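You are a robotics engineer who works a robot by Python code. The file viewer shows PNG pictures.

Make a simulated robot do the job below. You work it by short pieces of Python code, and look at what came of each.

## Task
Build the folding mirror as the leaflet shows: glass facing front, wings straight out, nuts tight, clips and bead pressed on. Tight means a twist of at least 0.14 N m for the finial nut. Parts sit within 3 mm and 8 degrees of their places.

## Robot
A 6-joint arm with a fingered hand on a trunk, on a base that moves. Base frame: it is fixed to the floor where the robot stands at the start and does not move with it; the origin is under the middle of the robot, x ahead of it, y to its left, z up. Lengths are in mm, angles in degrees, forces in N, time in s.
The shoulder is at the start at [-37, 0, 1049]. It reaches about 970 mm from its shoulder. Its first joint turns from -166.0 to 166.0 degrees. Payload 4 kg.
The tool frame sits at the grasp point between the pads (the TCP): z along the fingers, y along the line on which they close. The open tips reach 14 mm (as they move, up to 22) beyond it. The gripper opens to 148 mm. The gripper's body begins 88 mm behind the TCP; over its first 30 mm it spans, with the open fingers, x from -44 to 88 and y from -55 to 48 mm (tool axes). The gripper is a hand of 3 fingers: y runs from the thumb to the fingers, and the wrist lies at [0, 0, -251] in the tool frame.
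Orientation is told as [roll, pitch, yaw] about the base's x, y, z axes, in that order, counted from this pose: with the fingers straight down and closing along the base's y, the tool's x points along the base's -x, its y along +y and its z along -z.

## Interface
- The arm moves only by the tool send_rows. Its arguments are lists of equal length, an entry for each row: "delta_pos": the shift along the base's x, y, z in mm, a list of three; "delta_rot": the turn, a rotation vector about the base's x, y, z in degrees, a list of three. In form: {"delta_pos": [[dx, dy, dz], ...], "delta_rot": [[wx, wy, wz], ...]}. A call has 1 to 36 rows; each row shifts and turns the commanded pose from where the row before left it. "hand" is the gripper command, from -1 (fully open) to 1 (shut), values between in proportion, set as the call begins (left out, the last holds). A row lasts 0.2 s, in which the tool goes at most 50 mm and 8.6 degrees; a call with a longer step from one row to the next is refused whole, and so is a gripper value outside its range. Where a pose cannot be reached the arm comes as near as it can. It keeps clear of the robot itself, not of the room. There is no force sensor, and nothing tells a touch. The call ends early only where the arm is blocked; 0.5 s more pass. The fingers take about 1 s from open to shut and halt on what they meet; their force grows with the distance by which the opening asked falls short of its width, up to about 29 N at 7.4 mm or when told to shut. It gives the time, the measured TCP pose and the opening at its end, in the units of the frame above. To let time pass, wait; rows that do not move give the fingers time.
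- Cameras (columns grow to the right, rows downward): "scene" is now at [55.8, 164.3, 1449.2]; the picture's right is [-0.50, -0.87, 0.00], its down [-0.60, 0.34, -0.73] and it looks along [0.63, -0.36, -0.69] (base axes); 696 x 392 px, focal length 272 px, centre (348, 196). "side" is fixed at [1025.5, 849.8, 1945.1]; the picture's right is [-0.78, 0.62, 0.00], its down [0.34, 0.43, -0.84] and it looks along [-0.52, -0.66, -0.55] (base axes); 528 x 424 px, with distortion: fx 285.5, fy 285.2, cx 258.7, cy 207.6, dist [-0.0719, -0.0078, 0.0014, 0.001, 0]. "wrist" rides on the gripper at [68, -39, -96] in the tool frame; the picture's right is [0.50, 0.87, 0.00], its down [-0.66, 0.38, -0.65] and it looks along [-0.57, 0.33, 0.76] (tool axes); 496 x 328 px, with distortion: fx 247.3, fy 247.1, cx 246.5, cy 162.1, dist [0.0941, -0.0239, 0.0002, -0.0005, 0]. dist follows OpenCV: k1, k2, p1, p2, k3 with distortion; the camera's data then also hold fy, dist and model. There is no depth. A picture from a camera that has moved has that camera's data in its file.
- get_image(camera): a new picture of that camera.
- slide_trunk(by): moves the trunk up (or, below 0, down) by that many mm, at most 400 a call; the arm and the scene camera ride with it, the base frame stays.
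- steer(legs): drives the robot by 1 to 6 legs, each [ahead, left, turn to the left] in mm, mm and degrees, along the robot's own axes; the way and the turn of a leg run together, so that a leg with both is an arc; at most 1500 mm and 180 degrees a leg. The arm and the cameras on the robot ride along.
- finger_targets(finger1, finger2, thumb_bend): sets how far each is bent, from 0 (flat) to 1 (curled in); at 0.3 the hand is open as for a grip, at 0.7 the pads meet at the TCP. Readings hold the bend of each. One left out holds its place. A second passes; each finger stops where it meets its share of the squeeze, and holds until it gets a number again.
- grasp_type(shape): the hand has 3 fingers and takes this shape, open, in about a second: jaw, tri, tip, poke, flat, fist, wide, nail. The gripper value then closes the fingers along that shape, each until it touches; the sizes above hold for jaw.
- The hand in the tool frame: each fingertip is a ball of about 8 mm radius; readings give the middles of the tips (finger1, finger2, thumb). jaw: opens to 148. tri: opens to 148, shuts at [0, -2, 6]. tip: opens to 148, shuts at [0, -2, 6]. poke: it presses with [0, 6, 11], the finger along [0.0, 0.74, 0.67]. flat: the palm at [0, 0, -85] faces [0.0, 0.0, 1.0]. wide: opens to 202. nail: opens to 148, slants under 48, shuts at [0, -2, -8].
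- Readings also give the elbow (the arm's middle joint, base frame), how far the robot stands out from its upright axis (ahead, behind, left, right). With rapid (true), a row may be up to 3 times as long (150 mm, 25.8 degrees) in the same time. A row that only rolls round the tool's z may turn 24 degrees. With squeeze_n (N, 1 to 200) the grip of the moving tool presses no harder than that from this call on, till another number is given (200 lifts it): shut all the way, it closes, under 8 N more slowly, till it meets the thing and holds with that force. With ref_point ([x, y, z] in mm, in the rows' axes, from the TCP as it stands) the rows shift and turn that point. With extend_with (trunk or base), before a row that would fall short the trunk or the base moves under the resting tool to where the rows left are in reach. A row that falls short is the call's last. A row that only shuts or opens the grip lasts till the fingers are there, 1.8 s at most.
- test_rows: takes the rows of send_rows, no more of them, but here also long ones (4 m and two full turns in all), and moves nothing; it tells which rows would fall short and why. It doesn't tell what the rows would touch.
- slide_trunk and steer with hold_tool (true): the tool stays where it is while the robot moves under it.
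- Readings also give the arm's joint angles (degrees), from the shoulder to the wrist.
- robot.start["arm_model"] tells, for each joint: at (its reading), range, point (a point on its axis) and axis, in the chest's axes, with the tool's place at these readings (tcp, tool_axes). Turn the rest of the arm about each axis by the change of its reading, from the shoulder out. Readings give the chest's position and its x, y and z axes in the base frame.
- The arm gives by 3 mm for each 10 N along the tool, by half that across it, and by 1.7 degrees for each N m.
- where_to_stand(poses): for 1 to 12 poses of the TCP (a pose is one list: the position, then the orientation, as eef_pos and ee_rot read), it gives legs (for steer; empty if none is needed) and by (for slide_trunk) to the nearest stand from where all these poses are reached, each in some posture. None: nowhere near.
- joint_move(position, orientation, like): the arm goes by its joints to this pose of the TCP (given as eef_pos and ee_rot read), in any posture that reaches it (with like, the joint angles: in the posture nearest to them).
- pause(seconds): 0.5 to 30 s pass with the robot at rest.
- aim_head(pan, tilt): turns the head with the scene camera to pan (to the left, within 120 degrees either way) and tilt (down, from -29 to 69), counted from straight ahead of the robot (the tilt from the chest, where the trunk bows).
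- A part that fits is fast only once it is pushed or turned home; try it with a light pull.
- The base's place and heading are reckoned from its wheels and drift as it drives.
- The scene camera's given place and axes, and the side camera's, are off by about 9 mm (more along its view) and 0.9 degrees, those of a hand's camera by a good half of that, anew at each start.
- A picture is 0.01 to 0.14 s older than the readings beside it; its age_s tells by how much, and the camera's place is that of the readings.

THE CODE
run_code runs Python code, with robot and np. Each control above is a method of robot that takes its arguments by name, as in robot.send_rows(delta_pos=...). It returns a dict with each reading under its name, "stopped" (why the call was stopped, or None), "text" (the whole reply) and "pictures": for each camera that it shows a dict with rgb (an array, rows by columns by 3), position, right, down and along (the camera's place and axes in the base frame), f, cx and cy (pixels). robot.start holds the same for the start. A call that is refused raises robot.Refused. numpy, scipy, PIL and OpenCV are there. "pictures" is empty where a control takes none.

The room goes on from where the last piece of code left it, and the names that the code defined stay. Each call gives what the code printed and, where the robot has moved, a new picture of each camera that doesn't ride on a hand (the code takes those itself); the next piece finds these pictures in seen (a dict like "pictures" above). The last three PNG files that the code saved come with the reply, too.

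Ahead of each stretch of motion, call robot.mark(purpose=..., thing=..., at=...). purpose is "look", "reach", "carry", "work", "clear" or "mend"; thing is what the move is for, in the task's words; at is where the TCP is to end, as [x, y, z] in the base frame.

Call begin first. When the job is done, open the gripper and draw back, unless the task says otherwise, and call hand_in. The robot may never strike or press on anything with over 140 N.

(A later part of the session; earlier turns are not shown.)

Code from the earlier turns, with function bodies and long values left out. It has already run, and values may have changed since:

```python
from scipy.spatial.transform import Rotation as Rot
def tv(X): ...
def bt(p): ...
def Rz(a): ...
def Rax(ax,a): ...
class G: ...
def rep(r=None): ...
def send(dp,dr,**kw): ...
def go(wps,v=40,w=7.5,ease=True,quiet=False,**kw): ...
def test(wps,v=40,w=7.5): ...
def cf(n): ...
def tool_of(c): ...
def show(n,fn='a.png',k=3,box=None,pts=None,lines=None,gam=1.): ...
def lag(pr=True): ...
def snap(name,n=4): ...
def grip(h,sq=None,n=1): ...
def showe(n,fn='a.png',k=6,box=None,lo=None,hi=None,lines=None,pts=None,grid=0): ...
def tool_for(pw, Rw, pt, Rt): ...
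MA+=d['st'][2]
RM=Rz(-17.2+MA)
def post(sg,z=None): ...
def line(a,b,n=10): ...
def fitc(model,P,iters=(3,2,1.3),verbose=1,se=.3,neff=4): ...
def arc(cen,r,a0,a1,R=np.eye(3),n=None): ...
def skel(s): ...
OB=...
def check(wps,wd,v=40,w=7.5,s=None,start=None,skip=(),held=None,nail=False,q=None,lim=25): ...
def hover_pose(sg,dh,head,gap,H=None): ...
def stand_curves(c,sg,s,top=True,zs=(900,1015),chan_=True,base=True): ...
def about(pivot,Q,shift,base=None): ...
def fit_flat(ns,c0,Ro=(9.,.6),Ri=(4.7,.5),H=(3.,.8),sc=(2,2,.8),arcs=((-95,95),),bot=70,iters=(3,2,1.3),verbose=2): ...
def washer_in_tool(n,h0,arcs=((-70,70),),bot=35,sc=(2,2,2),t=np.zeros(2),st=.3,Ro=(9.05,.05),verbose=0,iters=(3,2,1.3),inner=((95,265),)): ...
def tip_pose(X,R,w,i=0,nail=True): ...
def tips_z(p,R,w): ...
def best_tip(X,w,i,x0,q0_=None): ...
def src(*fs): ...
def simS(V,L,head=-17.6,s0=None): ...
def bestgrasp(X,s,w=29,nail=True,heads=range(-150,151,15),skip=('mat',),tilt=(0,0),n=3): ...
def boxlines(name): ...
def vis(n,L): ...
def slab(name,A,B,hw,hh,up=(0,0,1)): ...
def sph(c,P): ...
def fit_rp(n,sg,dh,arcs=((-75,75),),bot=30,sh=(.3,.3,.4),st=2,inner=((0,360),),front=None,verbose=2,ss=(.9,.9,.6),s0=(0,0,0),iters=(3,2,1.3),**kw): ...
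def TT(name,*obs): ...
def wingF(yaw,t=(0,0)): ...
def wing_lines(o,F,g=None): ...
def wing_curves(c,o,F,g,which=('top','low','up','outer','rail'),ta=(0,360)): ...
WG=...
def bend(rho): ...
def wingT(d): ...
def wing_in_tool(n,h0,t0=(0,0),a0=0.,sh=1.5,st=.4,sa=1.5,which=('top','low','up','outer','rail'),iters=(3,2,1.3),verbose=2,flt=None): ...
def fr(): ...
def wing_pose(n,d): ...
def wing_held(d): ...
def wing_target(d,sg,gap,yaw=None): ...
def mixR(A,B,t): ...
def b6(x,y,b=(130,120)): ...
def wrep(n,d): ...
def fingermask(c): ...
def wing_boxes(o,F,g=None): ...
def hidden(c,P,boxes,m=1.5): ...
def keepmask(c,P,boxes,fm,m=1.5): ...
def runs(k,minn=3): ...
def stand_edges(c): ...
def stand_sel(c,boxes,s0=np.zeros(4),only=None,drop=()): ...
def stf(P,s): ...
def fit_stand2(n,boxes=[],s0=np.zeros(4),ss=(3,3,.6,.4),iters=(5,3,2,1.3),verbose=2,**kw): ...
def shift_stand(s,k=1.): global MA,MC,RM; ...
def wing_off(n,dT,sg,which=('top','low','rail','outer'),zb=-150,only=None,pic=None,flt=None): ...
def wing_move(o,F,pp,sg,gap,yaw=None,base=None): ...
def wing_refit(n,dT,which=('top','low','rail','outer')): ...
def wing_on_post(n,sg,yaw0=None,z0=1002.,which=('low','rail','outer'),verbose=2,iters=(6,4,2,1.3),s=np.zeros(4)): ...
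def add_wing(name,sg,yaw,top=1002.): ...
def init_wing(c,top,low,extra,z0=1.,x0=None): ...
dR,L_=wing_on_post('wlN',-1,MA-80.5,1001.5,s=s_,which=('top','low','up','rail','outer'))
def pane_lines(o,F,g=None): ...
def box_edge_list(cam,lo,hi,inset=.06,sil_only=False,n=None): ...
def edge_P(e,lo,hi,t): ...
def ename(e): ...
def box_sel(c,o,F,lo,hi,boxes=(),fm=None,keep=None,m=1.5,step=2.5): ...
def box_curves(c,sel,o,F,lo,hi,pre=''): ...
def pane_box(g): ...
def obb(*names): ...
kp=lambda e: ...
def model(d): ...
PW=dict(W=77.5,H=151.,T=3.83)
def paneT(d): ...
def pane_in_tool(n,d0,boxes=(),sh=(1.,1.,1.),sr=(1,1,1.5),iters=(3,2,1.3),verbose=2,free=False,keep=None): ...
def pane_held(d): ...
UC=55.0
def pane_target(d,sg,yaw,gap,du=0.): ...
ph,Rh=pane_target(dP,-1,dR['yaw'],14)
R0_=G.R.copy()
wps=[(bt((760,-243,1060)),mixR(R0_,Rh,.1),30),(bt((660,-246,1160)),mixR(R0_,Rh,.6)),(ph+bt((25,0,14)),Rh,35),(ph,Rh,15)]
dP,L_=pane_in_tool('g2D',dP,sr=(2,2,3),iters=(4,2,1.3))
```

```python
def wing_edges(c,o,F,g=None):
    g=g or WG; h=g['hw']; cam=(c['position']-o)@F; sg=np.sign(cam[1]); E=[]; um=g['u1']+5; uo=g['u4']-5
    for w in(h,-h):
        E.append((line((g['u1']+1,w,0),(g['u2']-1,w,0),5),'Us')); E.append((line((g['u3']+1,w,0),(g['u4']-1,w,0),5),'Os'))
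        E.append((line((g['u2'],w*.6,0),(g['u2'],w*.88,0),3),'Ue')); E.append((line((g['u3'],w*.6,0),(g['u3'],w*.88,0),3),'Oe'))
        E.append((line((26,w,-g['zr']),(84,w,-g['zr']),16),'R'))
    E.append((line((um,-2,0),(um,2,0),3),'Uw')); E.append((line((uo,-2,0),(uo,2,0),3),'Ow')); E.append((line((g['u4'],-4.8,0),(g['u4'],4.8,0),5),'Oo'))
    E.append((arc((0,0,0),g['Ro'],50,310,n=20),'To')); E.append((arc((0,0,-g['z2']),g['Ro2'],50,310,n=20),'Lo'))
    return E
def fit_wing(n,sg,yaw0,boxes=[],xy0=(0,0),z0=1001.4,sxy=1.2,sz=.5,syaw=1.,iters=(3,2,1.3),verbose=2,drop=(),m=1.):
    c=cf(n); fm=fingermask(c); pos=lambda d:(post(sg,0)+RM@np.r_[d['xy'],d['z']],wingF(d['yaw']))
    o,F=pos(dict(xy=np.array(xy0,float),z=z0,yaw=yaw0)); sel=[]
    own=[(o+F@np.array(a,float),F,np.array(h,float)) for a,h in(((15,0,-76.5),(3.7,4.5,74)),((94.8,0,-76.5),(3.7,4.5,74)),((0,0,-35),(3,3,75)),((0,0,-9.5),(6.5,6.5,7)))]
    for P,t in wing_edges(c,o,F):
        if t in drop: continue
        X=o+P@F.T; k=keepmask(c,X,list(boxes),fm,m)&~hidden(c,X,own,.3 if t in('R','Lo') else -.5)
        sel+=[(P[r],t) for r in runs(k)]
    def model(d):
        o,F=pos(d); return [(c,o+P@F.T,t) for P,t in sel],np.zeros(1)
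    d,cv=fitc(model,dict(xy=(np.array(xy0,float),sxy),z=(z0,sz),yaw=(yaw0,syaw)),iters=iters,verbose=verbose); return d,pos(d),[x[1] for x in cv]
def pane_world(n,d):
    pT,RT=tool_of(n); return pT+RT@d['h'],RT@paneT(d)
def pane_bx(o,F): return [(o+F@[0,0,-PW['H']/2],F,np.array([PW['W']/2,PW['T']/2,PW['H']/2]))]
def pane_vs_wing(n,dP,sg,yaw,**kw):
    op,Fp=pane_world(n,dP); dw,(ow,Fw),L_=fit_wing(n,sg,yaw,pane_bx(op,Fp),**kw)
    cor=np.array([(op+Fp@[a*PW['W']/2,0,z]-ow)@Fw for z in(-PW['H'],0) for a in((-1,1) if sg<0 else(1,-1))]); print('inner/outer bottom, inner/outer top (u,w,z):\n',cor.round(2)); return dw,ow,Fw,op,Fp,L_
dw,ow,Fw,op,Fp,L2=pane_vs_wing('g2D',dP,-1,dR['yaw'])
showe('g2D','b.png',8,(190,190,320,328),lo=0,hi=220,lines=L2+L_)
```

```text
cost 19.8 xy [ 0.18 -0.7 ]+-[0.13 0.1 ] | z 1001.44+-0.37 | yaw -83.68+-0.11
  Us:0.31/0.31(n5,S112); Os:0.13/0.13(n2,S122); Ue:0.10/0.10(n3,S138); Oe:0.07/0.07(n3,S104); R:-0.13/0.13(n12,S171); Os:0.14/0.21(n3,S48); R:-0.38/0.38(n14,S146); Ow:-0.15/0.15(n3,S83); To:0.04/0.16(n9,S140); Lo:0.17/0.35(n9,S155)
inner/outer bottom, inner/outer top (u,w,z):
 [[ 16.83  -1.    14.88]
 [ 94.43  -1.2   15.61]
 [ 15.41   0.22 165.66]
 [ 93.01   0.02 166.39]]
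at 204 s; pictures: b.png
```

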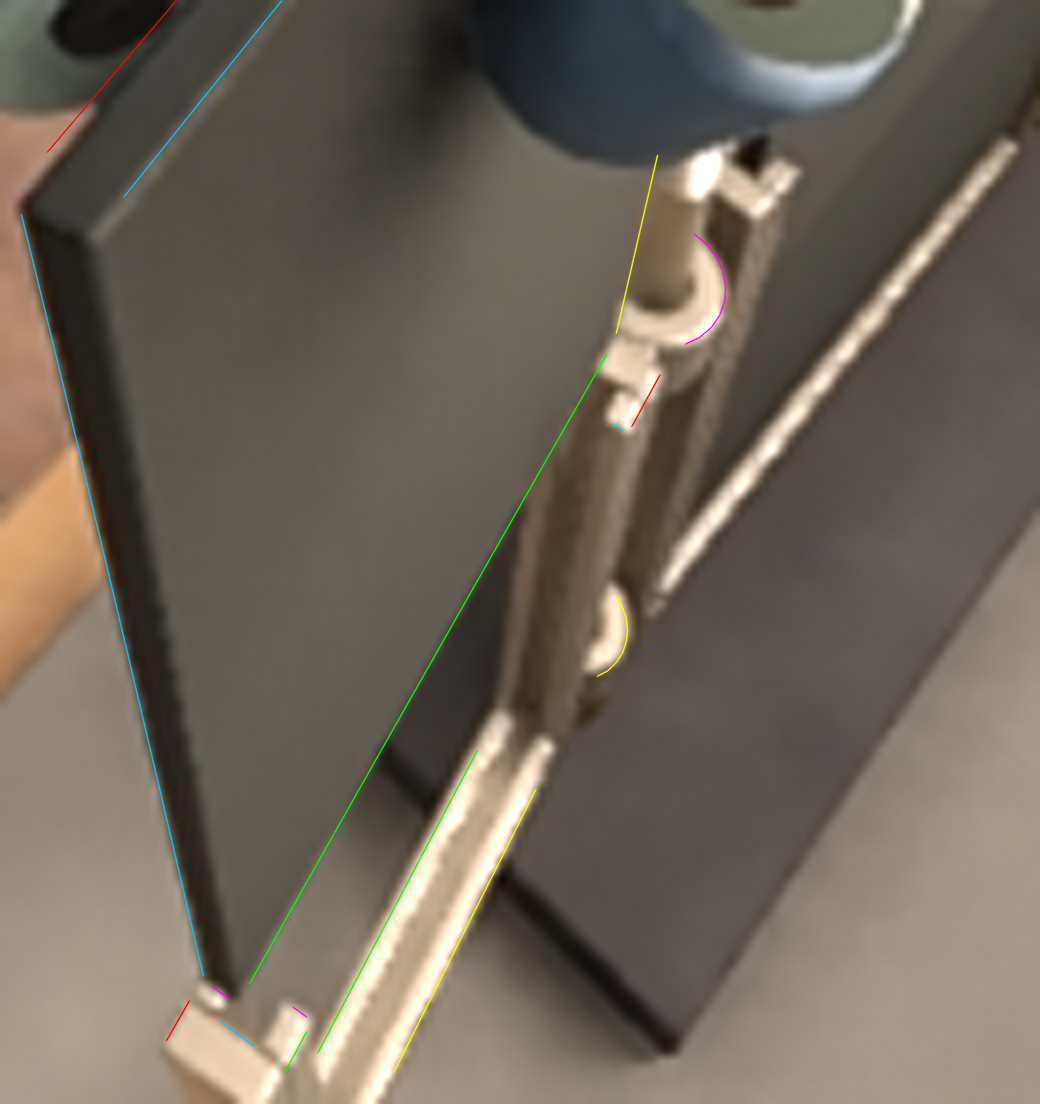

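```python
UC=54.85
def pane_move(op,Fp,ow,Fw,sg,gap,tilt=0.,du=0.,level=True):
    Fd=(Fw if sg<0 else Fw@Rz(180)); Fd=Rax(Fw[:,1],-tilt)@Fd if level else Fp
    Q=Fd@Fp.T; b=op+Fp@[0,0,-PW['H']]; bd=ow+Fw@[UC+du,0,gap]
    return bd+Q@(G.p-b),Q@G.R
pn,Rn=pane_move(op,Fp,ow,Fw,-1,2.5); print((pn-G.p)@Fw)
go([(pn,Rn,5)])
snap('g2E'); lag()
dP,L_=pane_in_tool('g2E',dP,sh=(.4,.3,.4),sr=(1,1,1),iters=(3,2,1.3))
dw,ow,Fw,op,Fp,L2=pane_vs_wing('g2E',dP,-1,dw['yaw'],xy0=dw['xy'],syaw=.3)
showe('g2E','b.png',9,(195,200,310,328),lo=0,hi=220)
```

```text
[  0.46   0.04 -12.76]
t 205.5 stop None | tcp [ 540.77 -246.83 1135.9 ] cmd [ 541.5  -247.03 1134.96] rot [-2.8, -1.1, 79.7] w 1.2 q [63.1, 23.1, 0.0, 87.7, 7.7, 67.3, 107.0]
true [ 540.71 -246.83 1134.72] lag [-0.78  0.2  -0.25] rot lag [ 0.14  0.02 -0.05]
cost 25.8 h [ -1.39  -2.95 -19.32]+-[0.18 0.13 0.29] | r [-2.81  0.82  0.66]+-[0.05 0.08 0.1 ]
  x:-y+z:0.77/1.22(n5,S31); x:+y-z:-0.01/0.09(n27,S37); x:+y+z:-0.28/0.32(n30,S41); y:-z+x:-0.06/0.06(n3,S89); z:-x+y:0.07/0.14(n10,S35); z:-x+y:-0.10/0.15(n7,S18); z:+x-y:-0.08/0.12(n40,S98)
cost 23.1 xy [ 0.14 -0.81]+-[0.12 0.11] | z 1001.38+-0.36 | yaw -83.72+-0.1
  Us:0.09/0.12(n5,S116); Os:-0.05/0.05(n3,S115); Ue:0.07/0.07(n3,S129); Oe:0.14/0.14(n3,S97); R:0.06/0.10(n12,S169); Os:0.19/0.51(n3,S48); R:-0.20/0.23(n14,S139); Ow:-0.18/0.18(n3,S89); To:0.14/0.18(n9,S162); Lo:-0.22/0.46(n9,S173)
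inner/outer bottom, inner/outer top (u,w,z):
 [[ 14.82  -1.07   2.22]
 [ 92.42  -1.2    1.8 ]
 [ 15.64  -1.03 153.01]
 [ 93.24  -1.16 152.59]]
at 205 s; pictures: scene, side, b.png
```

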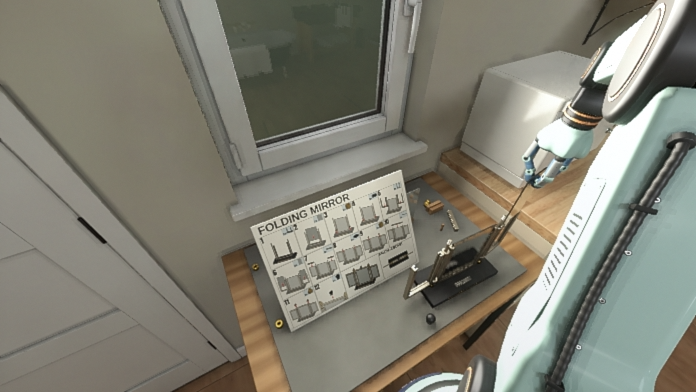

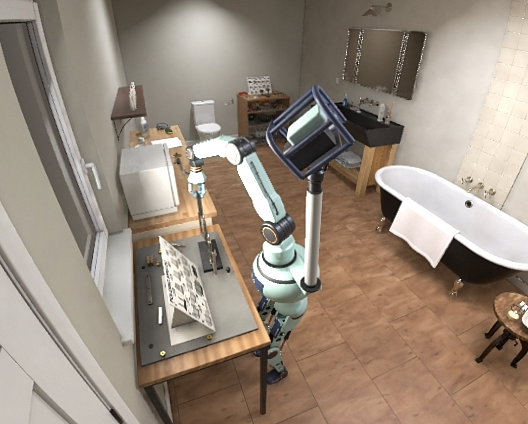

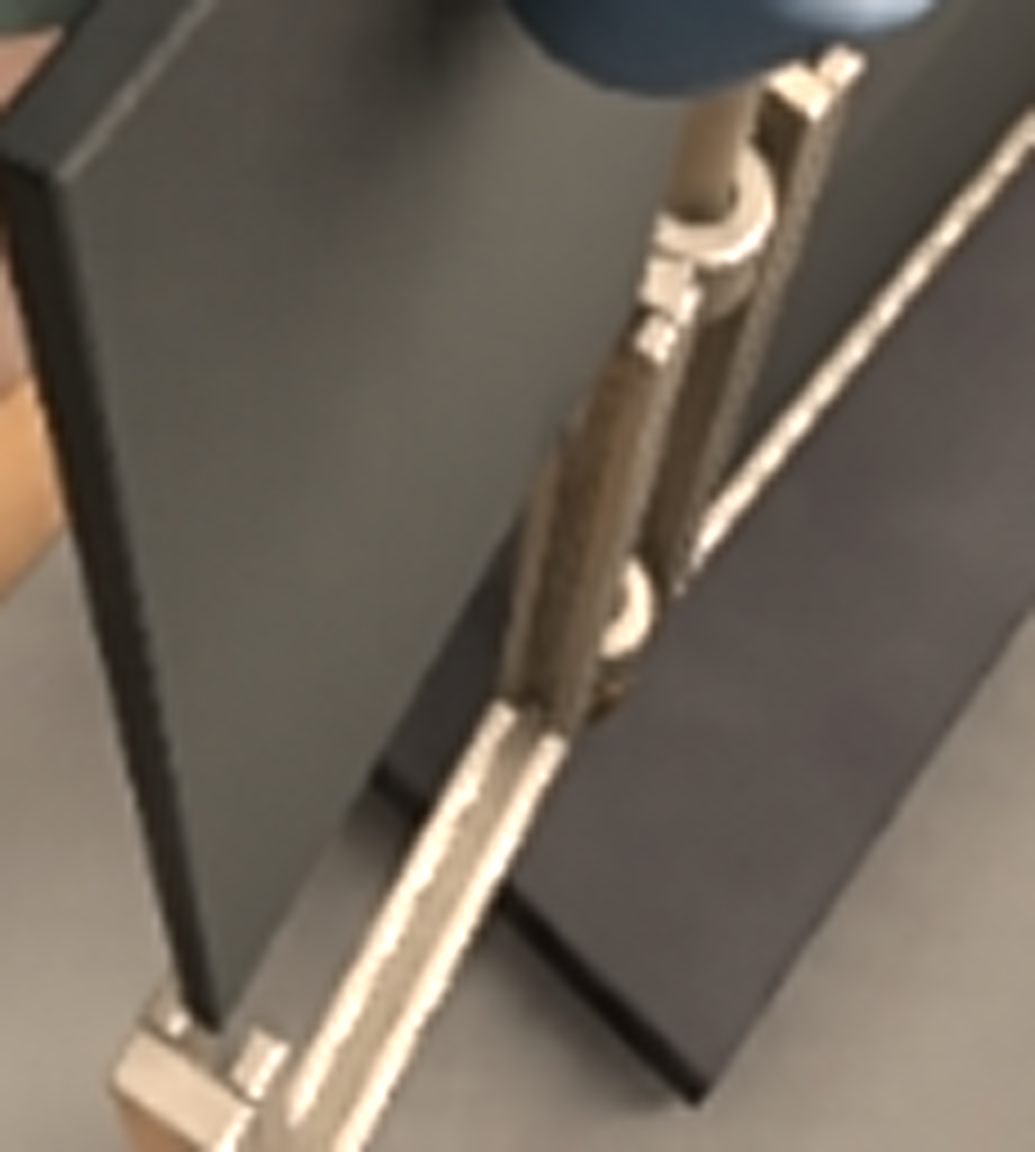

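```python
send([Fw@np.array([1.1,1.05,-.6])],[[0,0,0]]); rep()
snap('g2F'); lag()
dP,L_=pane_in_tool('g2F',dP,sh=(.4,.3,.4),sr=(1,1,1),iters=(3,2,1.3))
dw,ow,Fw,op,Fp,L2=pane_vs_wing('g2F',dP,-1,dw['yaw'],xy0=dw['xy'],syaw=.3)
showe('g2F','b.png',9,(195,200,310,328),lo=0,hi=220)
```

```text
t 205.8 stop None | tcp [ 541.91 -248.15 1133.4 ] cmd [ 542.66 -248.01 1134.36] rot [-2.8, -1.1, 79.7] w 1.2 q [63.1, 23.3, 0.0, 87.6, 7.8, 67.3, 107.1]
true [ 541.77 -248.04 1133.91] lag [-0.89 -0.03 -0.45] rot lag [ 0.11  0.05 -0.04]
cost 24.6 h [ -1.28  -3.02 -19.37]+-[0.17 0.12 0.29] | r [-2.85  0.77  0.57]+-[0.06 0.08 0.1 ]
  x:-y+z:0.69/0.69(n4,S51); x:+y-z:-0.01/0.21(n30,S35); x:+y+z:-0.47/0.47(n30,S42); y:-z+x:-0.03/0.03(n3,S79); z:-x+y:0.08/0.15(n11,S19); z:-x+y:-0.11/0.12(n7,S16); z:+x-y:-0.03/0.09(n40,S101)
cost 26.0 xy [ 0.  -1.2]+-[0.13 0.11] | z 1000.89+-0.36 | yaw -83.9+-0.1
  Us:0.20/0.20(n5,S111); Os:0.11/0.11(n3,S109); Ue:-0.02/0.03(n3,S134); Oe:-0.20/0.20(n3,S82); R:-0.04/0.09(n13,S175); Os:-0.02/0.23(n4,S37); R:-0.34/0.39(n14,S143); Oo:0.33/0.33(n3,S84); To:0.31/0.33(n9,S148); Lo:-0.01/0.26(n9,S164)
inner/outer bottom, inner/outer top (u,w,z):
 [[ 15.85  -0.1    1.96]
 [ 93.45   0.16   1.52]
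 [ 16.7    0.15 152.75]
 [ 94.3    0.41 152.31]]
at 206 s; pictures: scene, side, b.png
```

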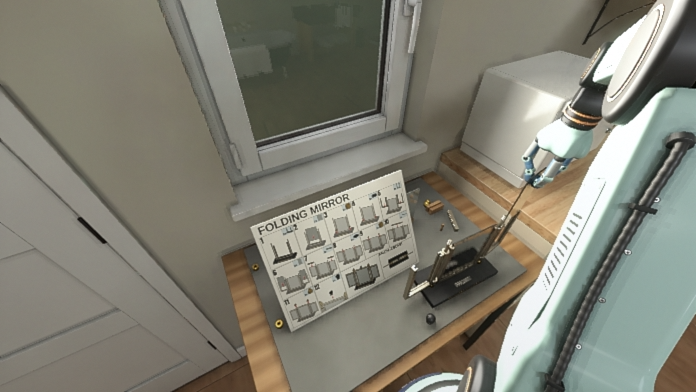

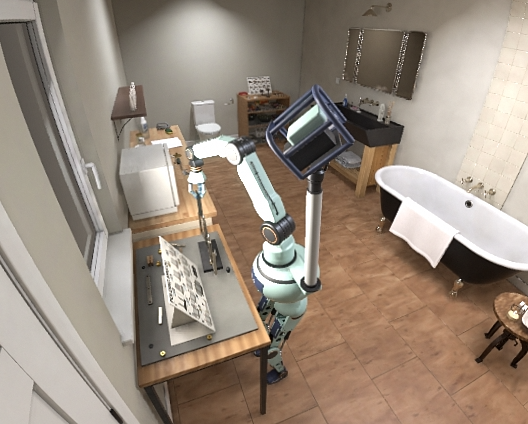

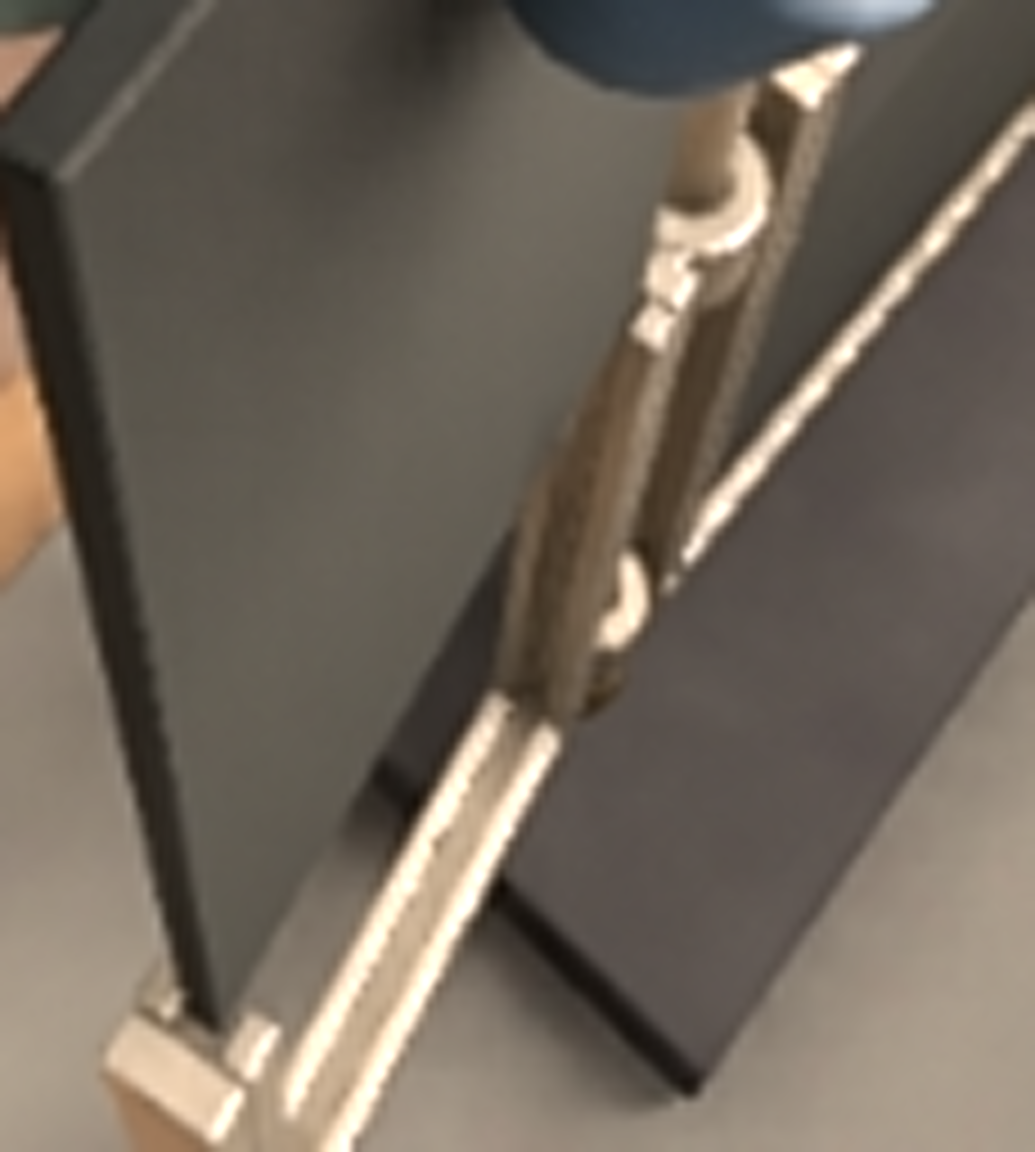

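```python
send([Fw@np.array([.15,0,-1.2]),[0,0,-1.5],[0,0,-1.5],[0,0,-1.8]],np.zeros((4,3))); rep(); fr()
snap('g2G'); lag()
dP2,L_=pane_in_tool('g2G',dP,sh=(1,.6,2),sr=(2,2,2),iters=(4,2,1.3))
dw,ow,Fw,op,Fp,L2=pane_vs_wing('g2G',dP2,-1,dw['yaw'],xy0=dw['xy'],syaw=.6)
showe('g2G','b.png',9,(195,200,310,328),lo=0,hi=220)
```

```text
t 207.0 stop None | tcp [ 541.78 -248.4  1128.  ] cmd [ 542.68 -248.16 1128.36] rot [-2.8, -1.1, 79.7] w 1.2 q [63.1, 23.7, 0.0, 87.9, 7.8, 66.6, 106.9]
[[5.7, 6.6, 5.7], [-5.3, 6.1, 4.0], [-0.4, -8.4, 5.9]] [0.71, 0.71, 0.7] jaw [8.7, 8.1, 8.4]
true [ 541.58 -248.46 1128.54] lag [-1.1  -0.3   0.18] rot lag [ 0.19  0.02 -0.03]
cost 52.2 h [ -1.26  -3.04 -18.48]+-[0.24 0.19 0.46] | r [-2.93  0.68  0.67]+-[0.07 0.09 0.12]
  x:-y+z:0.16/0.16(n3,S44); x:-y+z:0.46/1.01(n6,S33); x:+y-z:-0.06/0.15(n30,S33); x:+y+z:-1.09/1.09(n23,S52); y:-z+x:-0.04/0.04(n3,S145); z:-x+y:0.00/0.17(n10,S89); z:-x+y:0.29/1.31(n2,S24); z:-x+y:-0.02/0.05(n8,S17); z:+x-y:-0.07/0.11(n39,S94)
cost 32.5 xy [-0.24 -0.5 ]+-[0.12 0.1 ] | z 1001.11+-0.35 | yaw -83.86+-0.1
  Us:0.16/0.16(n5,S141); Os:-0.01/0.02(n4,S128); Ue:0.05/0.05(n3,S138); Oe:-0.11/0.11(n3,S93); R:-0.03/0.06(n13,S178); Os:0.43/0.47(n3,S41); R:-0.30/0.34(n14,S141); Ow:-0.25/0.25(n3,S125); Oo:0.72/0.72(n4,S81); To:-0.01/0.28(n9,S169); Lo:0.09/0.38(n9,S161)
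inner/outer bottom, inner/outer top (u,w,z):
 [[ 16.56  -0.23  -4.39]
 [ 94.15  -0.14  -5.06]
 [ 17.86   0.11 146.4 ]
 [ 95.46   0.2  145.73]]
at 207 s; pictures: scene, side, b.png
```

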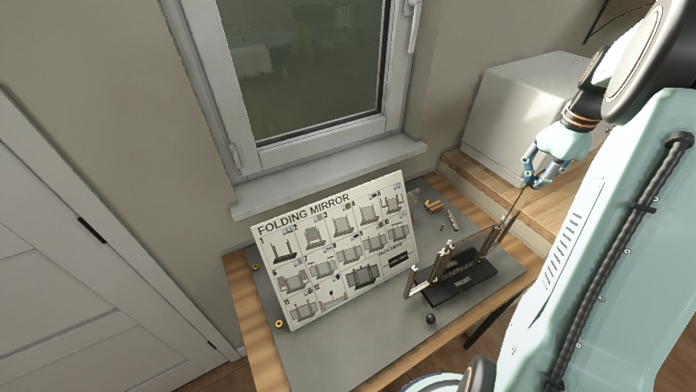

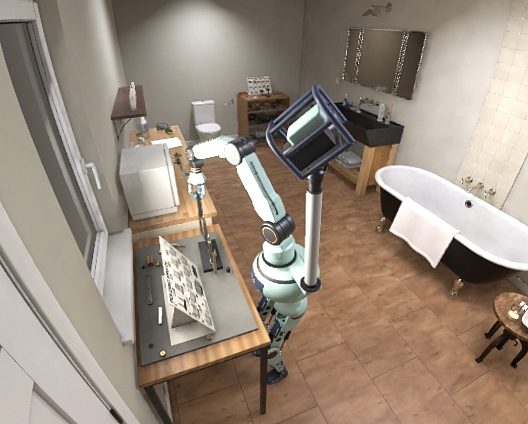

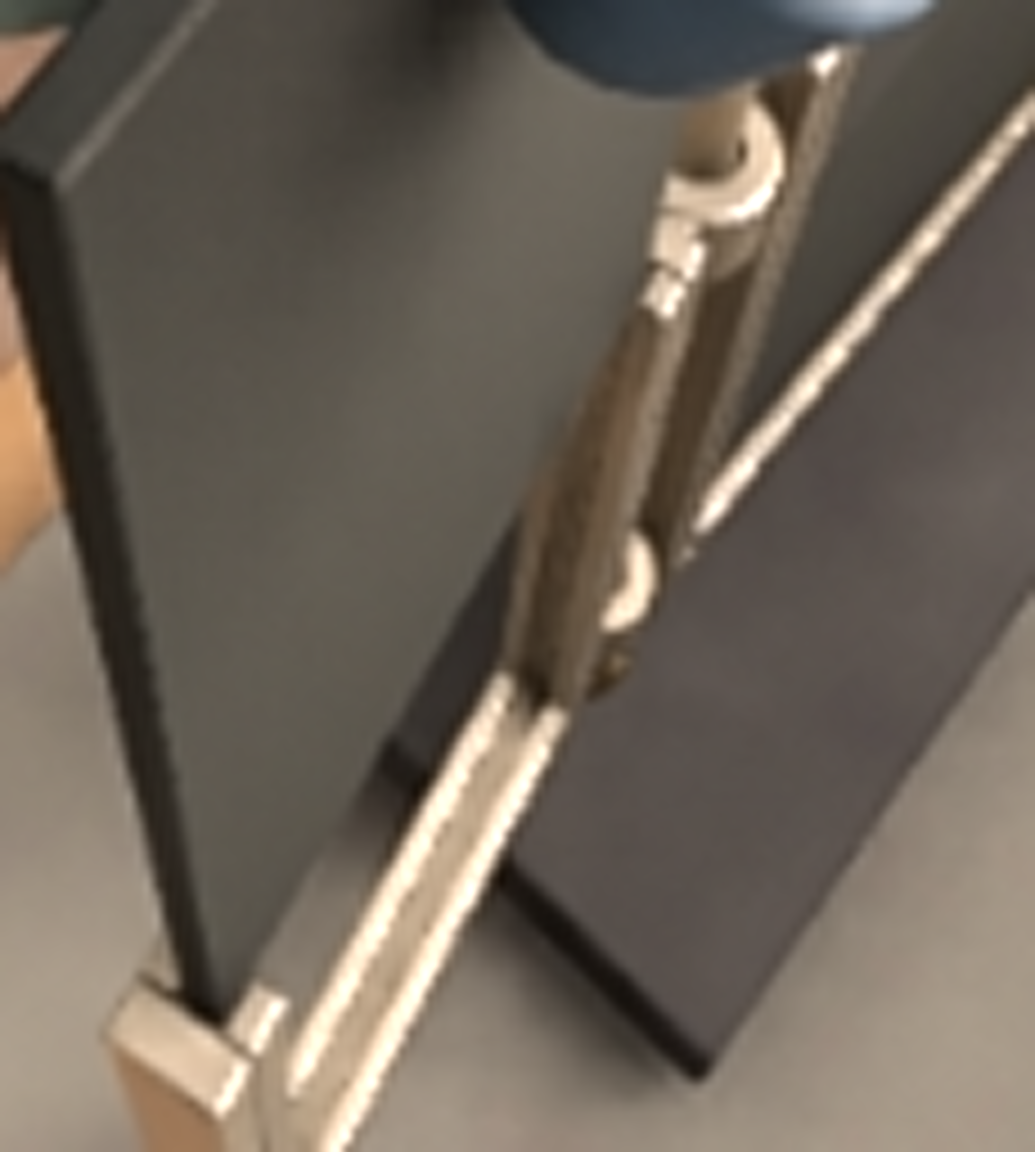

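```python
robot.mark(purpose='carry',thing='wing glass',at=(G.p+[0,0,-138]).round(0).tolist())
p1,R1=pane_move(op,Fp,ow,Fw,-1,-20); p2,R2=pane_move(op,Fp,ow,Fw,-1,-85)
print(tv(G.p),tv(p1),tv(p2),Rot.from_matrix(R1@G.R.T).as_rotvec(degrees=True))
print('fingertips',G.s['fingertips'],G.s['gripper_width'])
check([(p1,R1),(p2,R2),(p2+[0,0,-60],R2)],4,skip=('wR',))
go([(p1,R1,6),(p2,R2,10)],10,3); lag(); snap('g2H')
dP2,L1=pane_in_tool('g2H',dP,wing_boxes(ow,Fw) if 'wing_boxes' in globals() else ())
print(dP2); show('g2H','a.png',2,lines=vis('g2H',L1))
```

```text
[ 542.68 -248.16 1128.36] [ 542.38 -246.53 1113.1 ] [ 542.38 -246.53 1048.1 ] [-0.51 -0.03 -0.06]
fingertips [[5.7, 6.6, 5.7], [-5.3, 6.1, 4.0], [-0.4, -8.4, 5.9]] 1.2
   post-1:14.5 finger@[542.0, -247.0, 988.0]
   q end [ 62.  33.   0.  98.  10.  47. 105.]
t 209.5 stop None | tcp [ 542.22 -245.75 1049.1 ] cmd [ 542.38 -246.53 1048.1 ] rot [-2.9, -0.4, 79.6] w 1.1 q [62.2, 27.9, 0.0, 95.2, 8.6, 54.4, 106.0]
true [ 541.96 -245.7  1049.19] lag [-0.43  0.84  1.09] rot lag [-0.12  0.03 -0.02]
cost 39.1 h [ -1.29  -3.03 -18.37]+-[0.13 0.11 0.2 ] | r [-3.11  0.73  0.61]+-[0.06 0.22 0.12]
  x:-y+z:0.10/0.10(n3,S50); x:-y+z:-0.06/0.63(n4,S22); x:-y+z:0.27/0.74(n6,S34); x:+y-z:0.00/0.07(n21,S156); x:+y+z:-1.00/1.00(n31,S36); y:+z-x:-0.03/0.06(n3,S41); z:-x+y:0.06/0.14(n5,S29); z:+x-y:0.00/0.04(n18,S91)
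{'h': array([ -1.29,  -3.03, -18.37]), 'r': array([-3.11,  0.73,  0.61])}
at 210 s; pictures: scene, side, a.png
```

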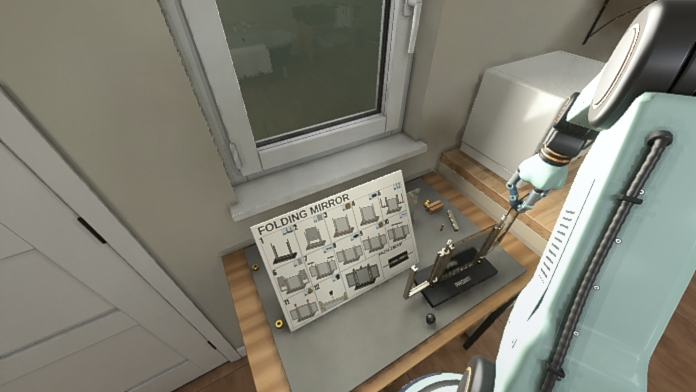

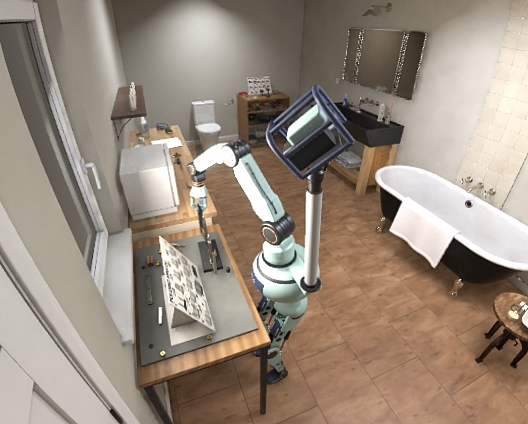

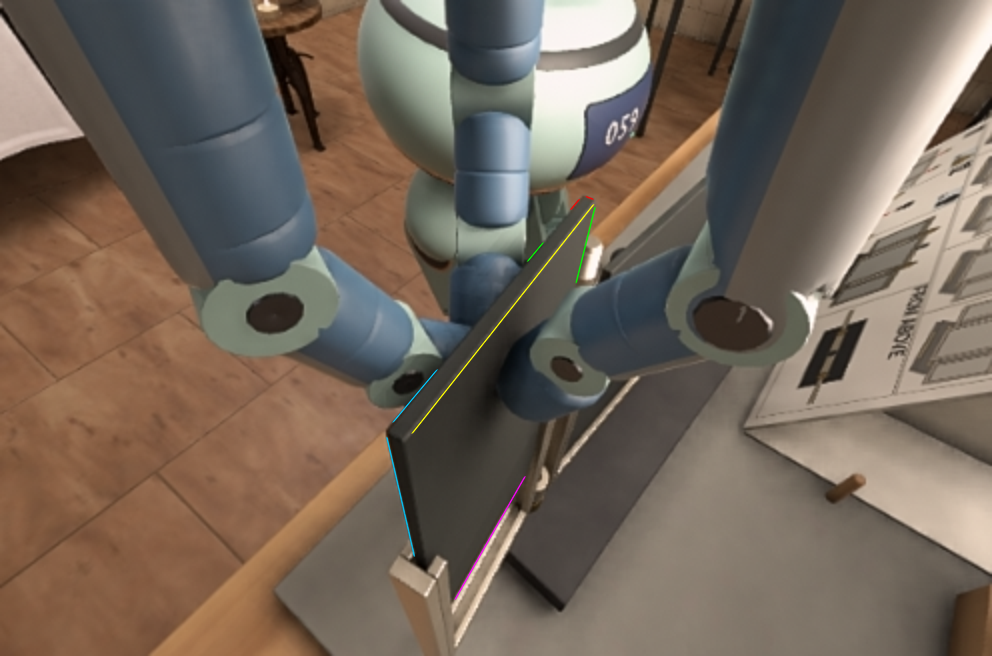

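```python
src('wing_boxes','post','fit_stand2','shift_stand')
piv=post(-1,1000)+RM@np.r_[dw['xy'],0]
Q=Rz(MA-90-dw['yaw']-0.4); print(MA)
pa,Ra=G.p+[0,0,-35],G.R
pb=piv+Q@(G.p-piv)+[0,0,-55]; Rb=Q@G.R
Qh=Rz((MA-90-dw['yaw']-0.4)/2); pm=piv+Qh@(G.p-piv)+[0,0,-45]; Rm=Qh@G.R
print(tv(pb)); check([(pa,Ra),(pm,Rm),(pb,Rb)],4,skip=('wR',))
```

```text
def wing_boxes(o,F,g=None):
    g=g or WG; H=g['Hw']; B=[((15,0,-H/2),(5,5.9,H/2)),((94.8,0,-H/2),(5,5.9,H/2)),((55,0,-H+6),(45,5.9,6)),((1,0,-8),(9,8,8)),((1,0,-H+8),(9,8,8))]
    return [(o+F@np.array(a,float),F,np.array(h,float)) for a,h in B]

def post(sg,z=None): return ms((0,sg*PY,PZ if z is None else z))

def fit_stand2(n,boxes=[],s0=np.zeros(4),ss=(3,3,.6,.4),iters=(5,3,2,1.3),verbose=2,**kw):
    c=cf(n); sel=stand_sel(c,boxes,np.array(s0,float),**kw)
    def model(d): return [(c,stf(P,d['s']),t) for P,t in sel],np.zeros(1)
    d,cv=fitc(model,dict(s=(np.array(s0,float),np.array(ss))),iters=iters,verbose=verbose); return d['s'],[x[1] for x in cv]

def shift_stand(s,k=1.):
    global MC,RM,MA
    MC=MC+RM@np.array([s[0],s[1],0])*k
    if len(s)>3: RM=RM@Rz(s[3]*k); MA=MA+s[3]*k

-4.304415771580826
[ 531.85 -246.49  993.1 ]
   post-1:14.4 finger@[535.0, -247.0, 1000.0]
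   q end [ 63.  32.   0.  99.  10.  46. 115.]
at 210 s; pictures: none, as the robot has not moved
```

```python
robot.mark(purpose='carry',thing='wing glass',at=pb.round(0).tolist())
go([(pa,Ra,10),(pm,Rm,6),(pb,Rb,5)],10,2.5); lag(); snap('g2I')
ow_=post(-1,1001.2); Fw_=wingF(MA-90)
dP3,L1=pane_in_tool('g2I',dP,wing_boxes(ow_,Fw_))
dw3,ow3,Fw3,op3,Fp3,L2=pane_vs_wing('g2I',dP3,-1,MA-90)
print(dw3['yaw']-MA+90, 'pane top',op3[2])
show('g2I','a.png',3,lines=vis('g2I',L1+L2))
```

```text
t 211.8 stop None | tcp [ 531.05 -245.86  993.3 ] cmd [ 531.85 -246.49  993.1 ] rot [-3.0, -0.7, 69.1] w 1.1 q [62.8, 31.8, 0.0, 99.2, 9.6, 46.3, 114.3]
true [ 531.33 -245.97  993.48] lag [-0.52  0.52  0.38] rot lag [ 0.15 -0.03  0.33]
cost 26.4 h [ -1.03  -3.12 -18.64]+-[0.31 0.28 0.58] | r [-2.45  0.68  0.45]+-[0.78 0.58 0.27]
  x:-y+z:0.14/0.16(n12,S81); x:-y+z:0.61/0.61(n5,S29); x:+y+z:-0.20/0.31(n31,S44); y:+z-x:0.16/0.24(n3,S29); z:-x+y:0.13/0.24(n3,S41); z:+x-y:0.00/0.03(n2,S63)
cost 32.9 xy [-0.77 -0.02]+-[0.08 0.07] | z 1000.97+-0.11 | yaw -93.64+-0.05
  Us:-0.13/0.13(n5,S136); Os:-0.01/0.02(n3,S167); Ue:-0.03/0.09(n3,S106); Oe:-0.24/0.24(n3,S61); R:0.02/0.07(n16,S152); Os:0.02/0.16(n3,S36); Oo:0.30/0.30(n4,S42); To:-0.14/0.16(n6,S98); To:-0.10/0.15(n5,S38); Lo:-0.06/0.55(n10,S151)
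inner/outer bottom, inner/outer top (u,w,z):
 [[  16.19    1.78 -139.51]
 [  93.79    1.11 -139.47]
 [  16.09    0.48   11.28]
 [  93.69   -0.2    11.32]]
0.6667571937785084 pane top 1012.2686886612215
at 212 s; pictures: scene, side, a.png
```

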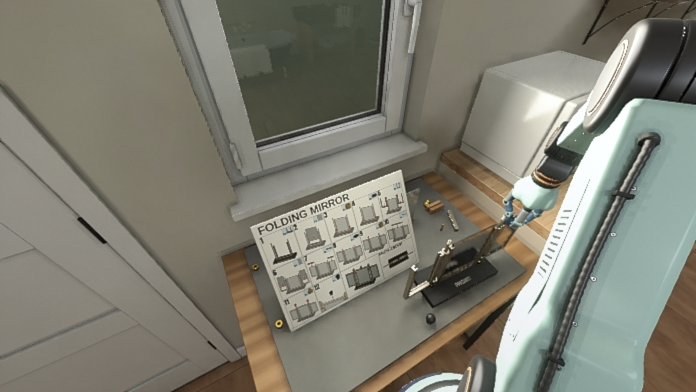

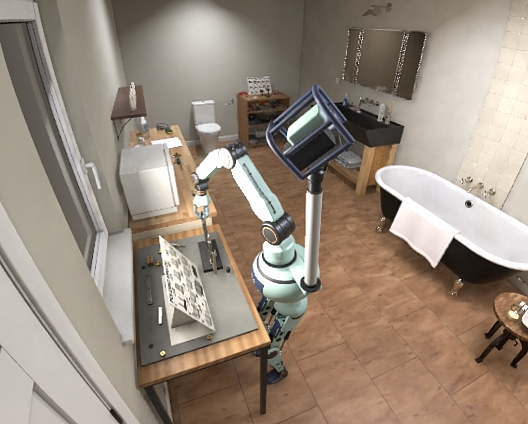

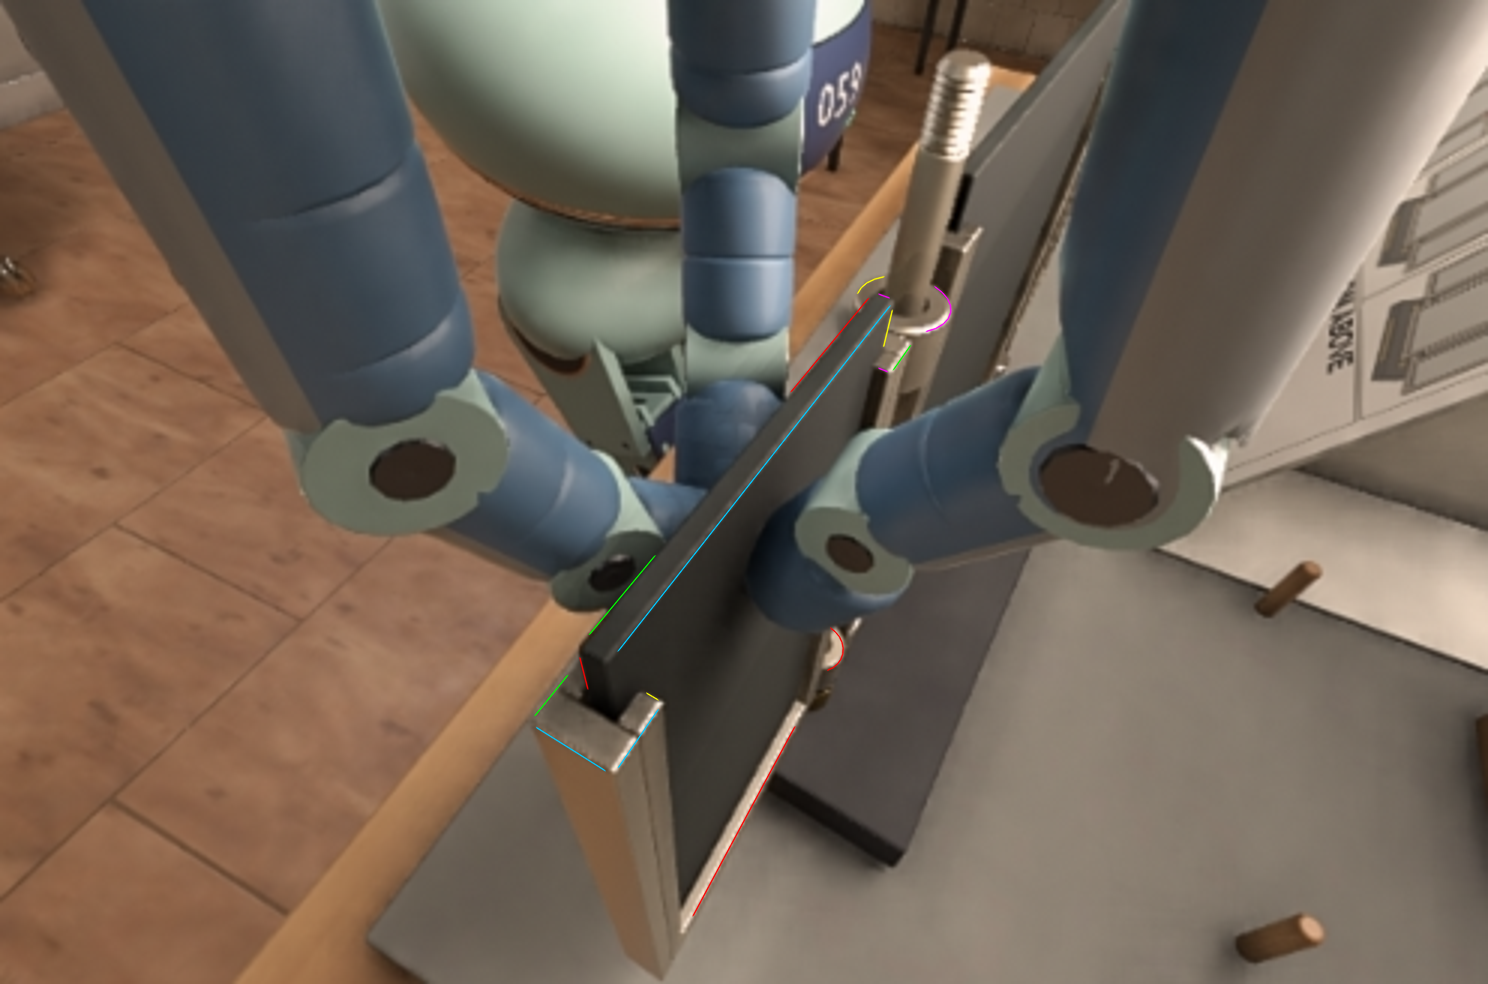

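```python
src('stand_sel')
s_,L=fit_stand2('g2I',wing_boxes(ow3,Fw3)+pane_bx(op3,Fp3)); print(s_)
show('g2I','a.png',2,lines=vis('g2I',L))
```

```text
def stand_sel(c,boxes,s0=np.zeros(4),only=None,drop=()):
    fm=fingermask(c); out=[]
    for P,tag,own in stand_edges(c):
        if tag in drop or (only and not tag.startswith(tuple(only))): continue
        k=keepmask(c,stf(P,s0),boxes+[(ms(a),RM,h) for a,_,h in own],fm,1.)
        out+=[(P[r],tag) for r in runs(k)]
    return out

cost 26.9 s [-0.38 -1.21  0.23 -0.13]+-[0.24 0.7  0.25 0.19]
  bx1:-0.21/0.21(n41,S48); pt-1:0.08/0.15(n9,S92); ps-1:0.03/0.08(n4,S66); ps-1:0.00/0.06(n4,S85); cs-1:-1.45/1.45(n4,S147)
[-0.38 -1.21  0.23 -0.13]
at 212 s; pictures: a.png
```

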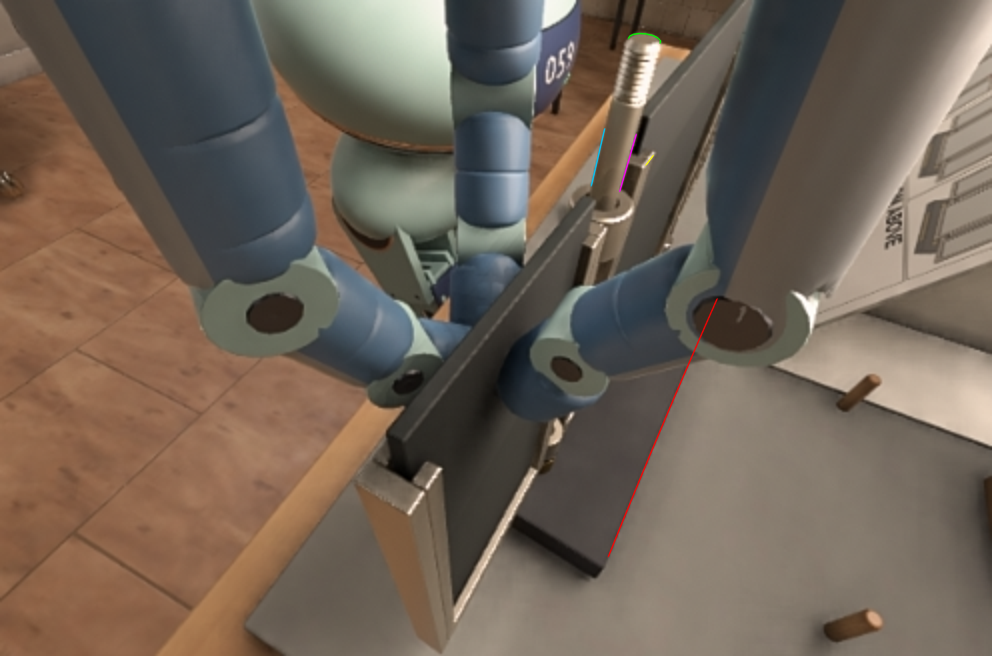

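```python
Q=Rz(-0.65); pb=piv+Q@(G.p-piv)+[0,0,-5]; Rb=Q@G.R
go([(pb,Rb,2.5)],2.5,1,ease=False); lag(); snap('g2J')
dP4,L1=pane_in_tool('g2J',dP3,wing_boxes(ow3,Fw3))
dw4,ow4,Fw4,op4,Fp4,L2=pane_vs_wing('g2J',dP4,-1,MA-90)
print(dw4['yaw']-MA+90, 'pane top',op4[2], G.s['fingertips'])
show('g2J','a.png',2,lines=vis('g2J',L1+L2))
```

```text
t 212.8 stop None | tcp [ 532.02 -246.29  991.3 ] cmd [ 531.22 -246.42  988.1 ] rot [-3.0, -0.5, 68.2] w 1.2 q [62.8, 32.0, 0.0, 99.3, 9.7, 45.9, 115.2]
true [ 532.14 -246.18  991.66] lag [0.92 0.24 3.56] rot lag [ 0.05 -0.07  0.01]
cost 17.9 h [ -1.37  -2.95 -18.71]+-[0.84 0.3  0.62] | r [-2.23  0.12 -0.16]+-[0.96 0.8  0.38]
  x:-y+z:0.00/0.12(n12,S82); x:-y+z:0.54/0.54(n6,S30); x:+y+z:-0.25/0.31(n30,S43); y:+z-x:0.03/0.09(n3,S35)
cost 60.6 xy [ 0.27 -0.1 ]+-[0.1  0.08] | z 1000.71+-0.15 | yaw -93.78+-0.06
  Us:-1.50/1.50(n5,S141); Os:0.06/0.06(n4,S176); R:-0.08/0.09(n16,S148); Os:-0.22/0.33(n4,S39); Ow:-0.80/0.80(n3,S86); Oo:0.44/0.44(n5,S44); To:0.33/0.36(n8,S108); To:0.32/0.34(n6,S48); Lo:0.04/0.29(n9,S145)
inner/outer bottom, inner/outer top (u,w,z):
 [[  14.78    2.41 -140.7 ]
 [  92.37    1.46 -141.25]
 [  15.82    0.37   10.07]
 [  93.42   -0.58    9.52]]
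0.5280270023780389 pane top 1010.50510933974 [[5.7, 6.6, 5.7], [-5.3, 6.1, 4.0], [-0.4, -8.4, 5.9]]
at 213 s; pictures: scene, side, a.png
```

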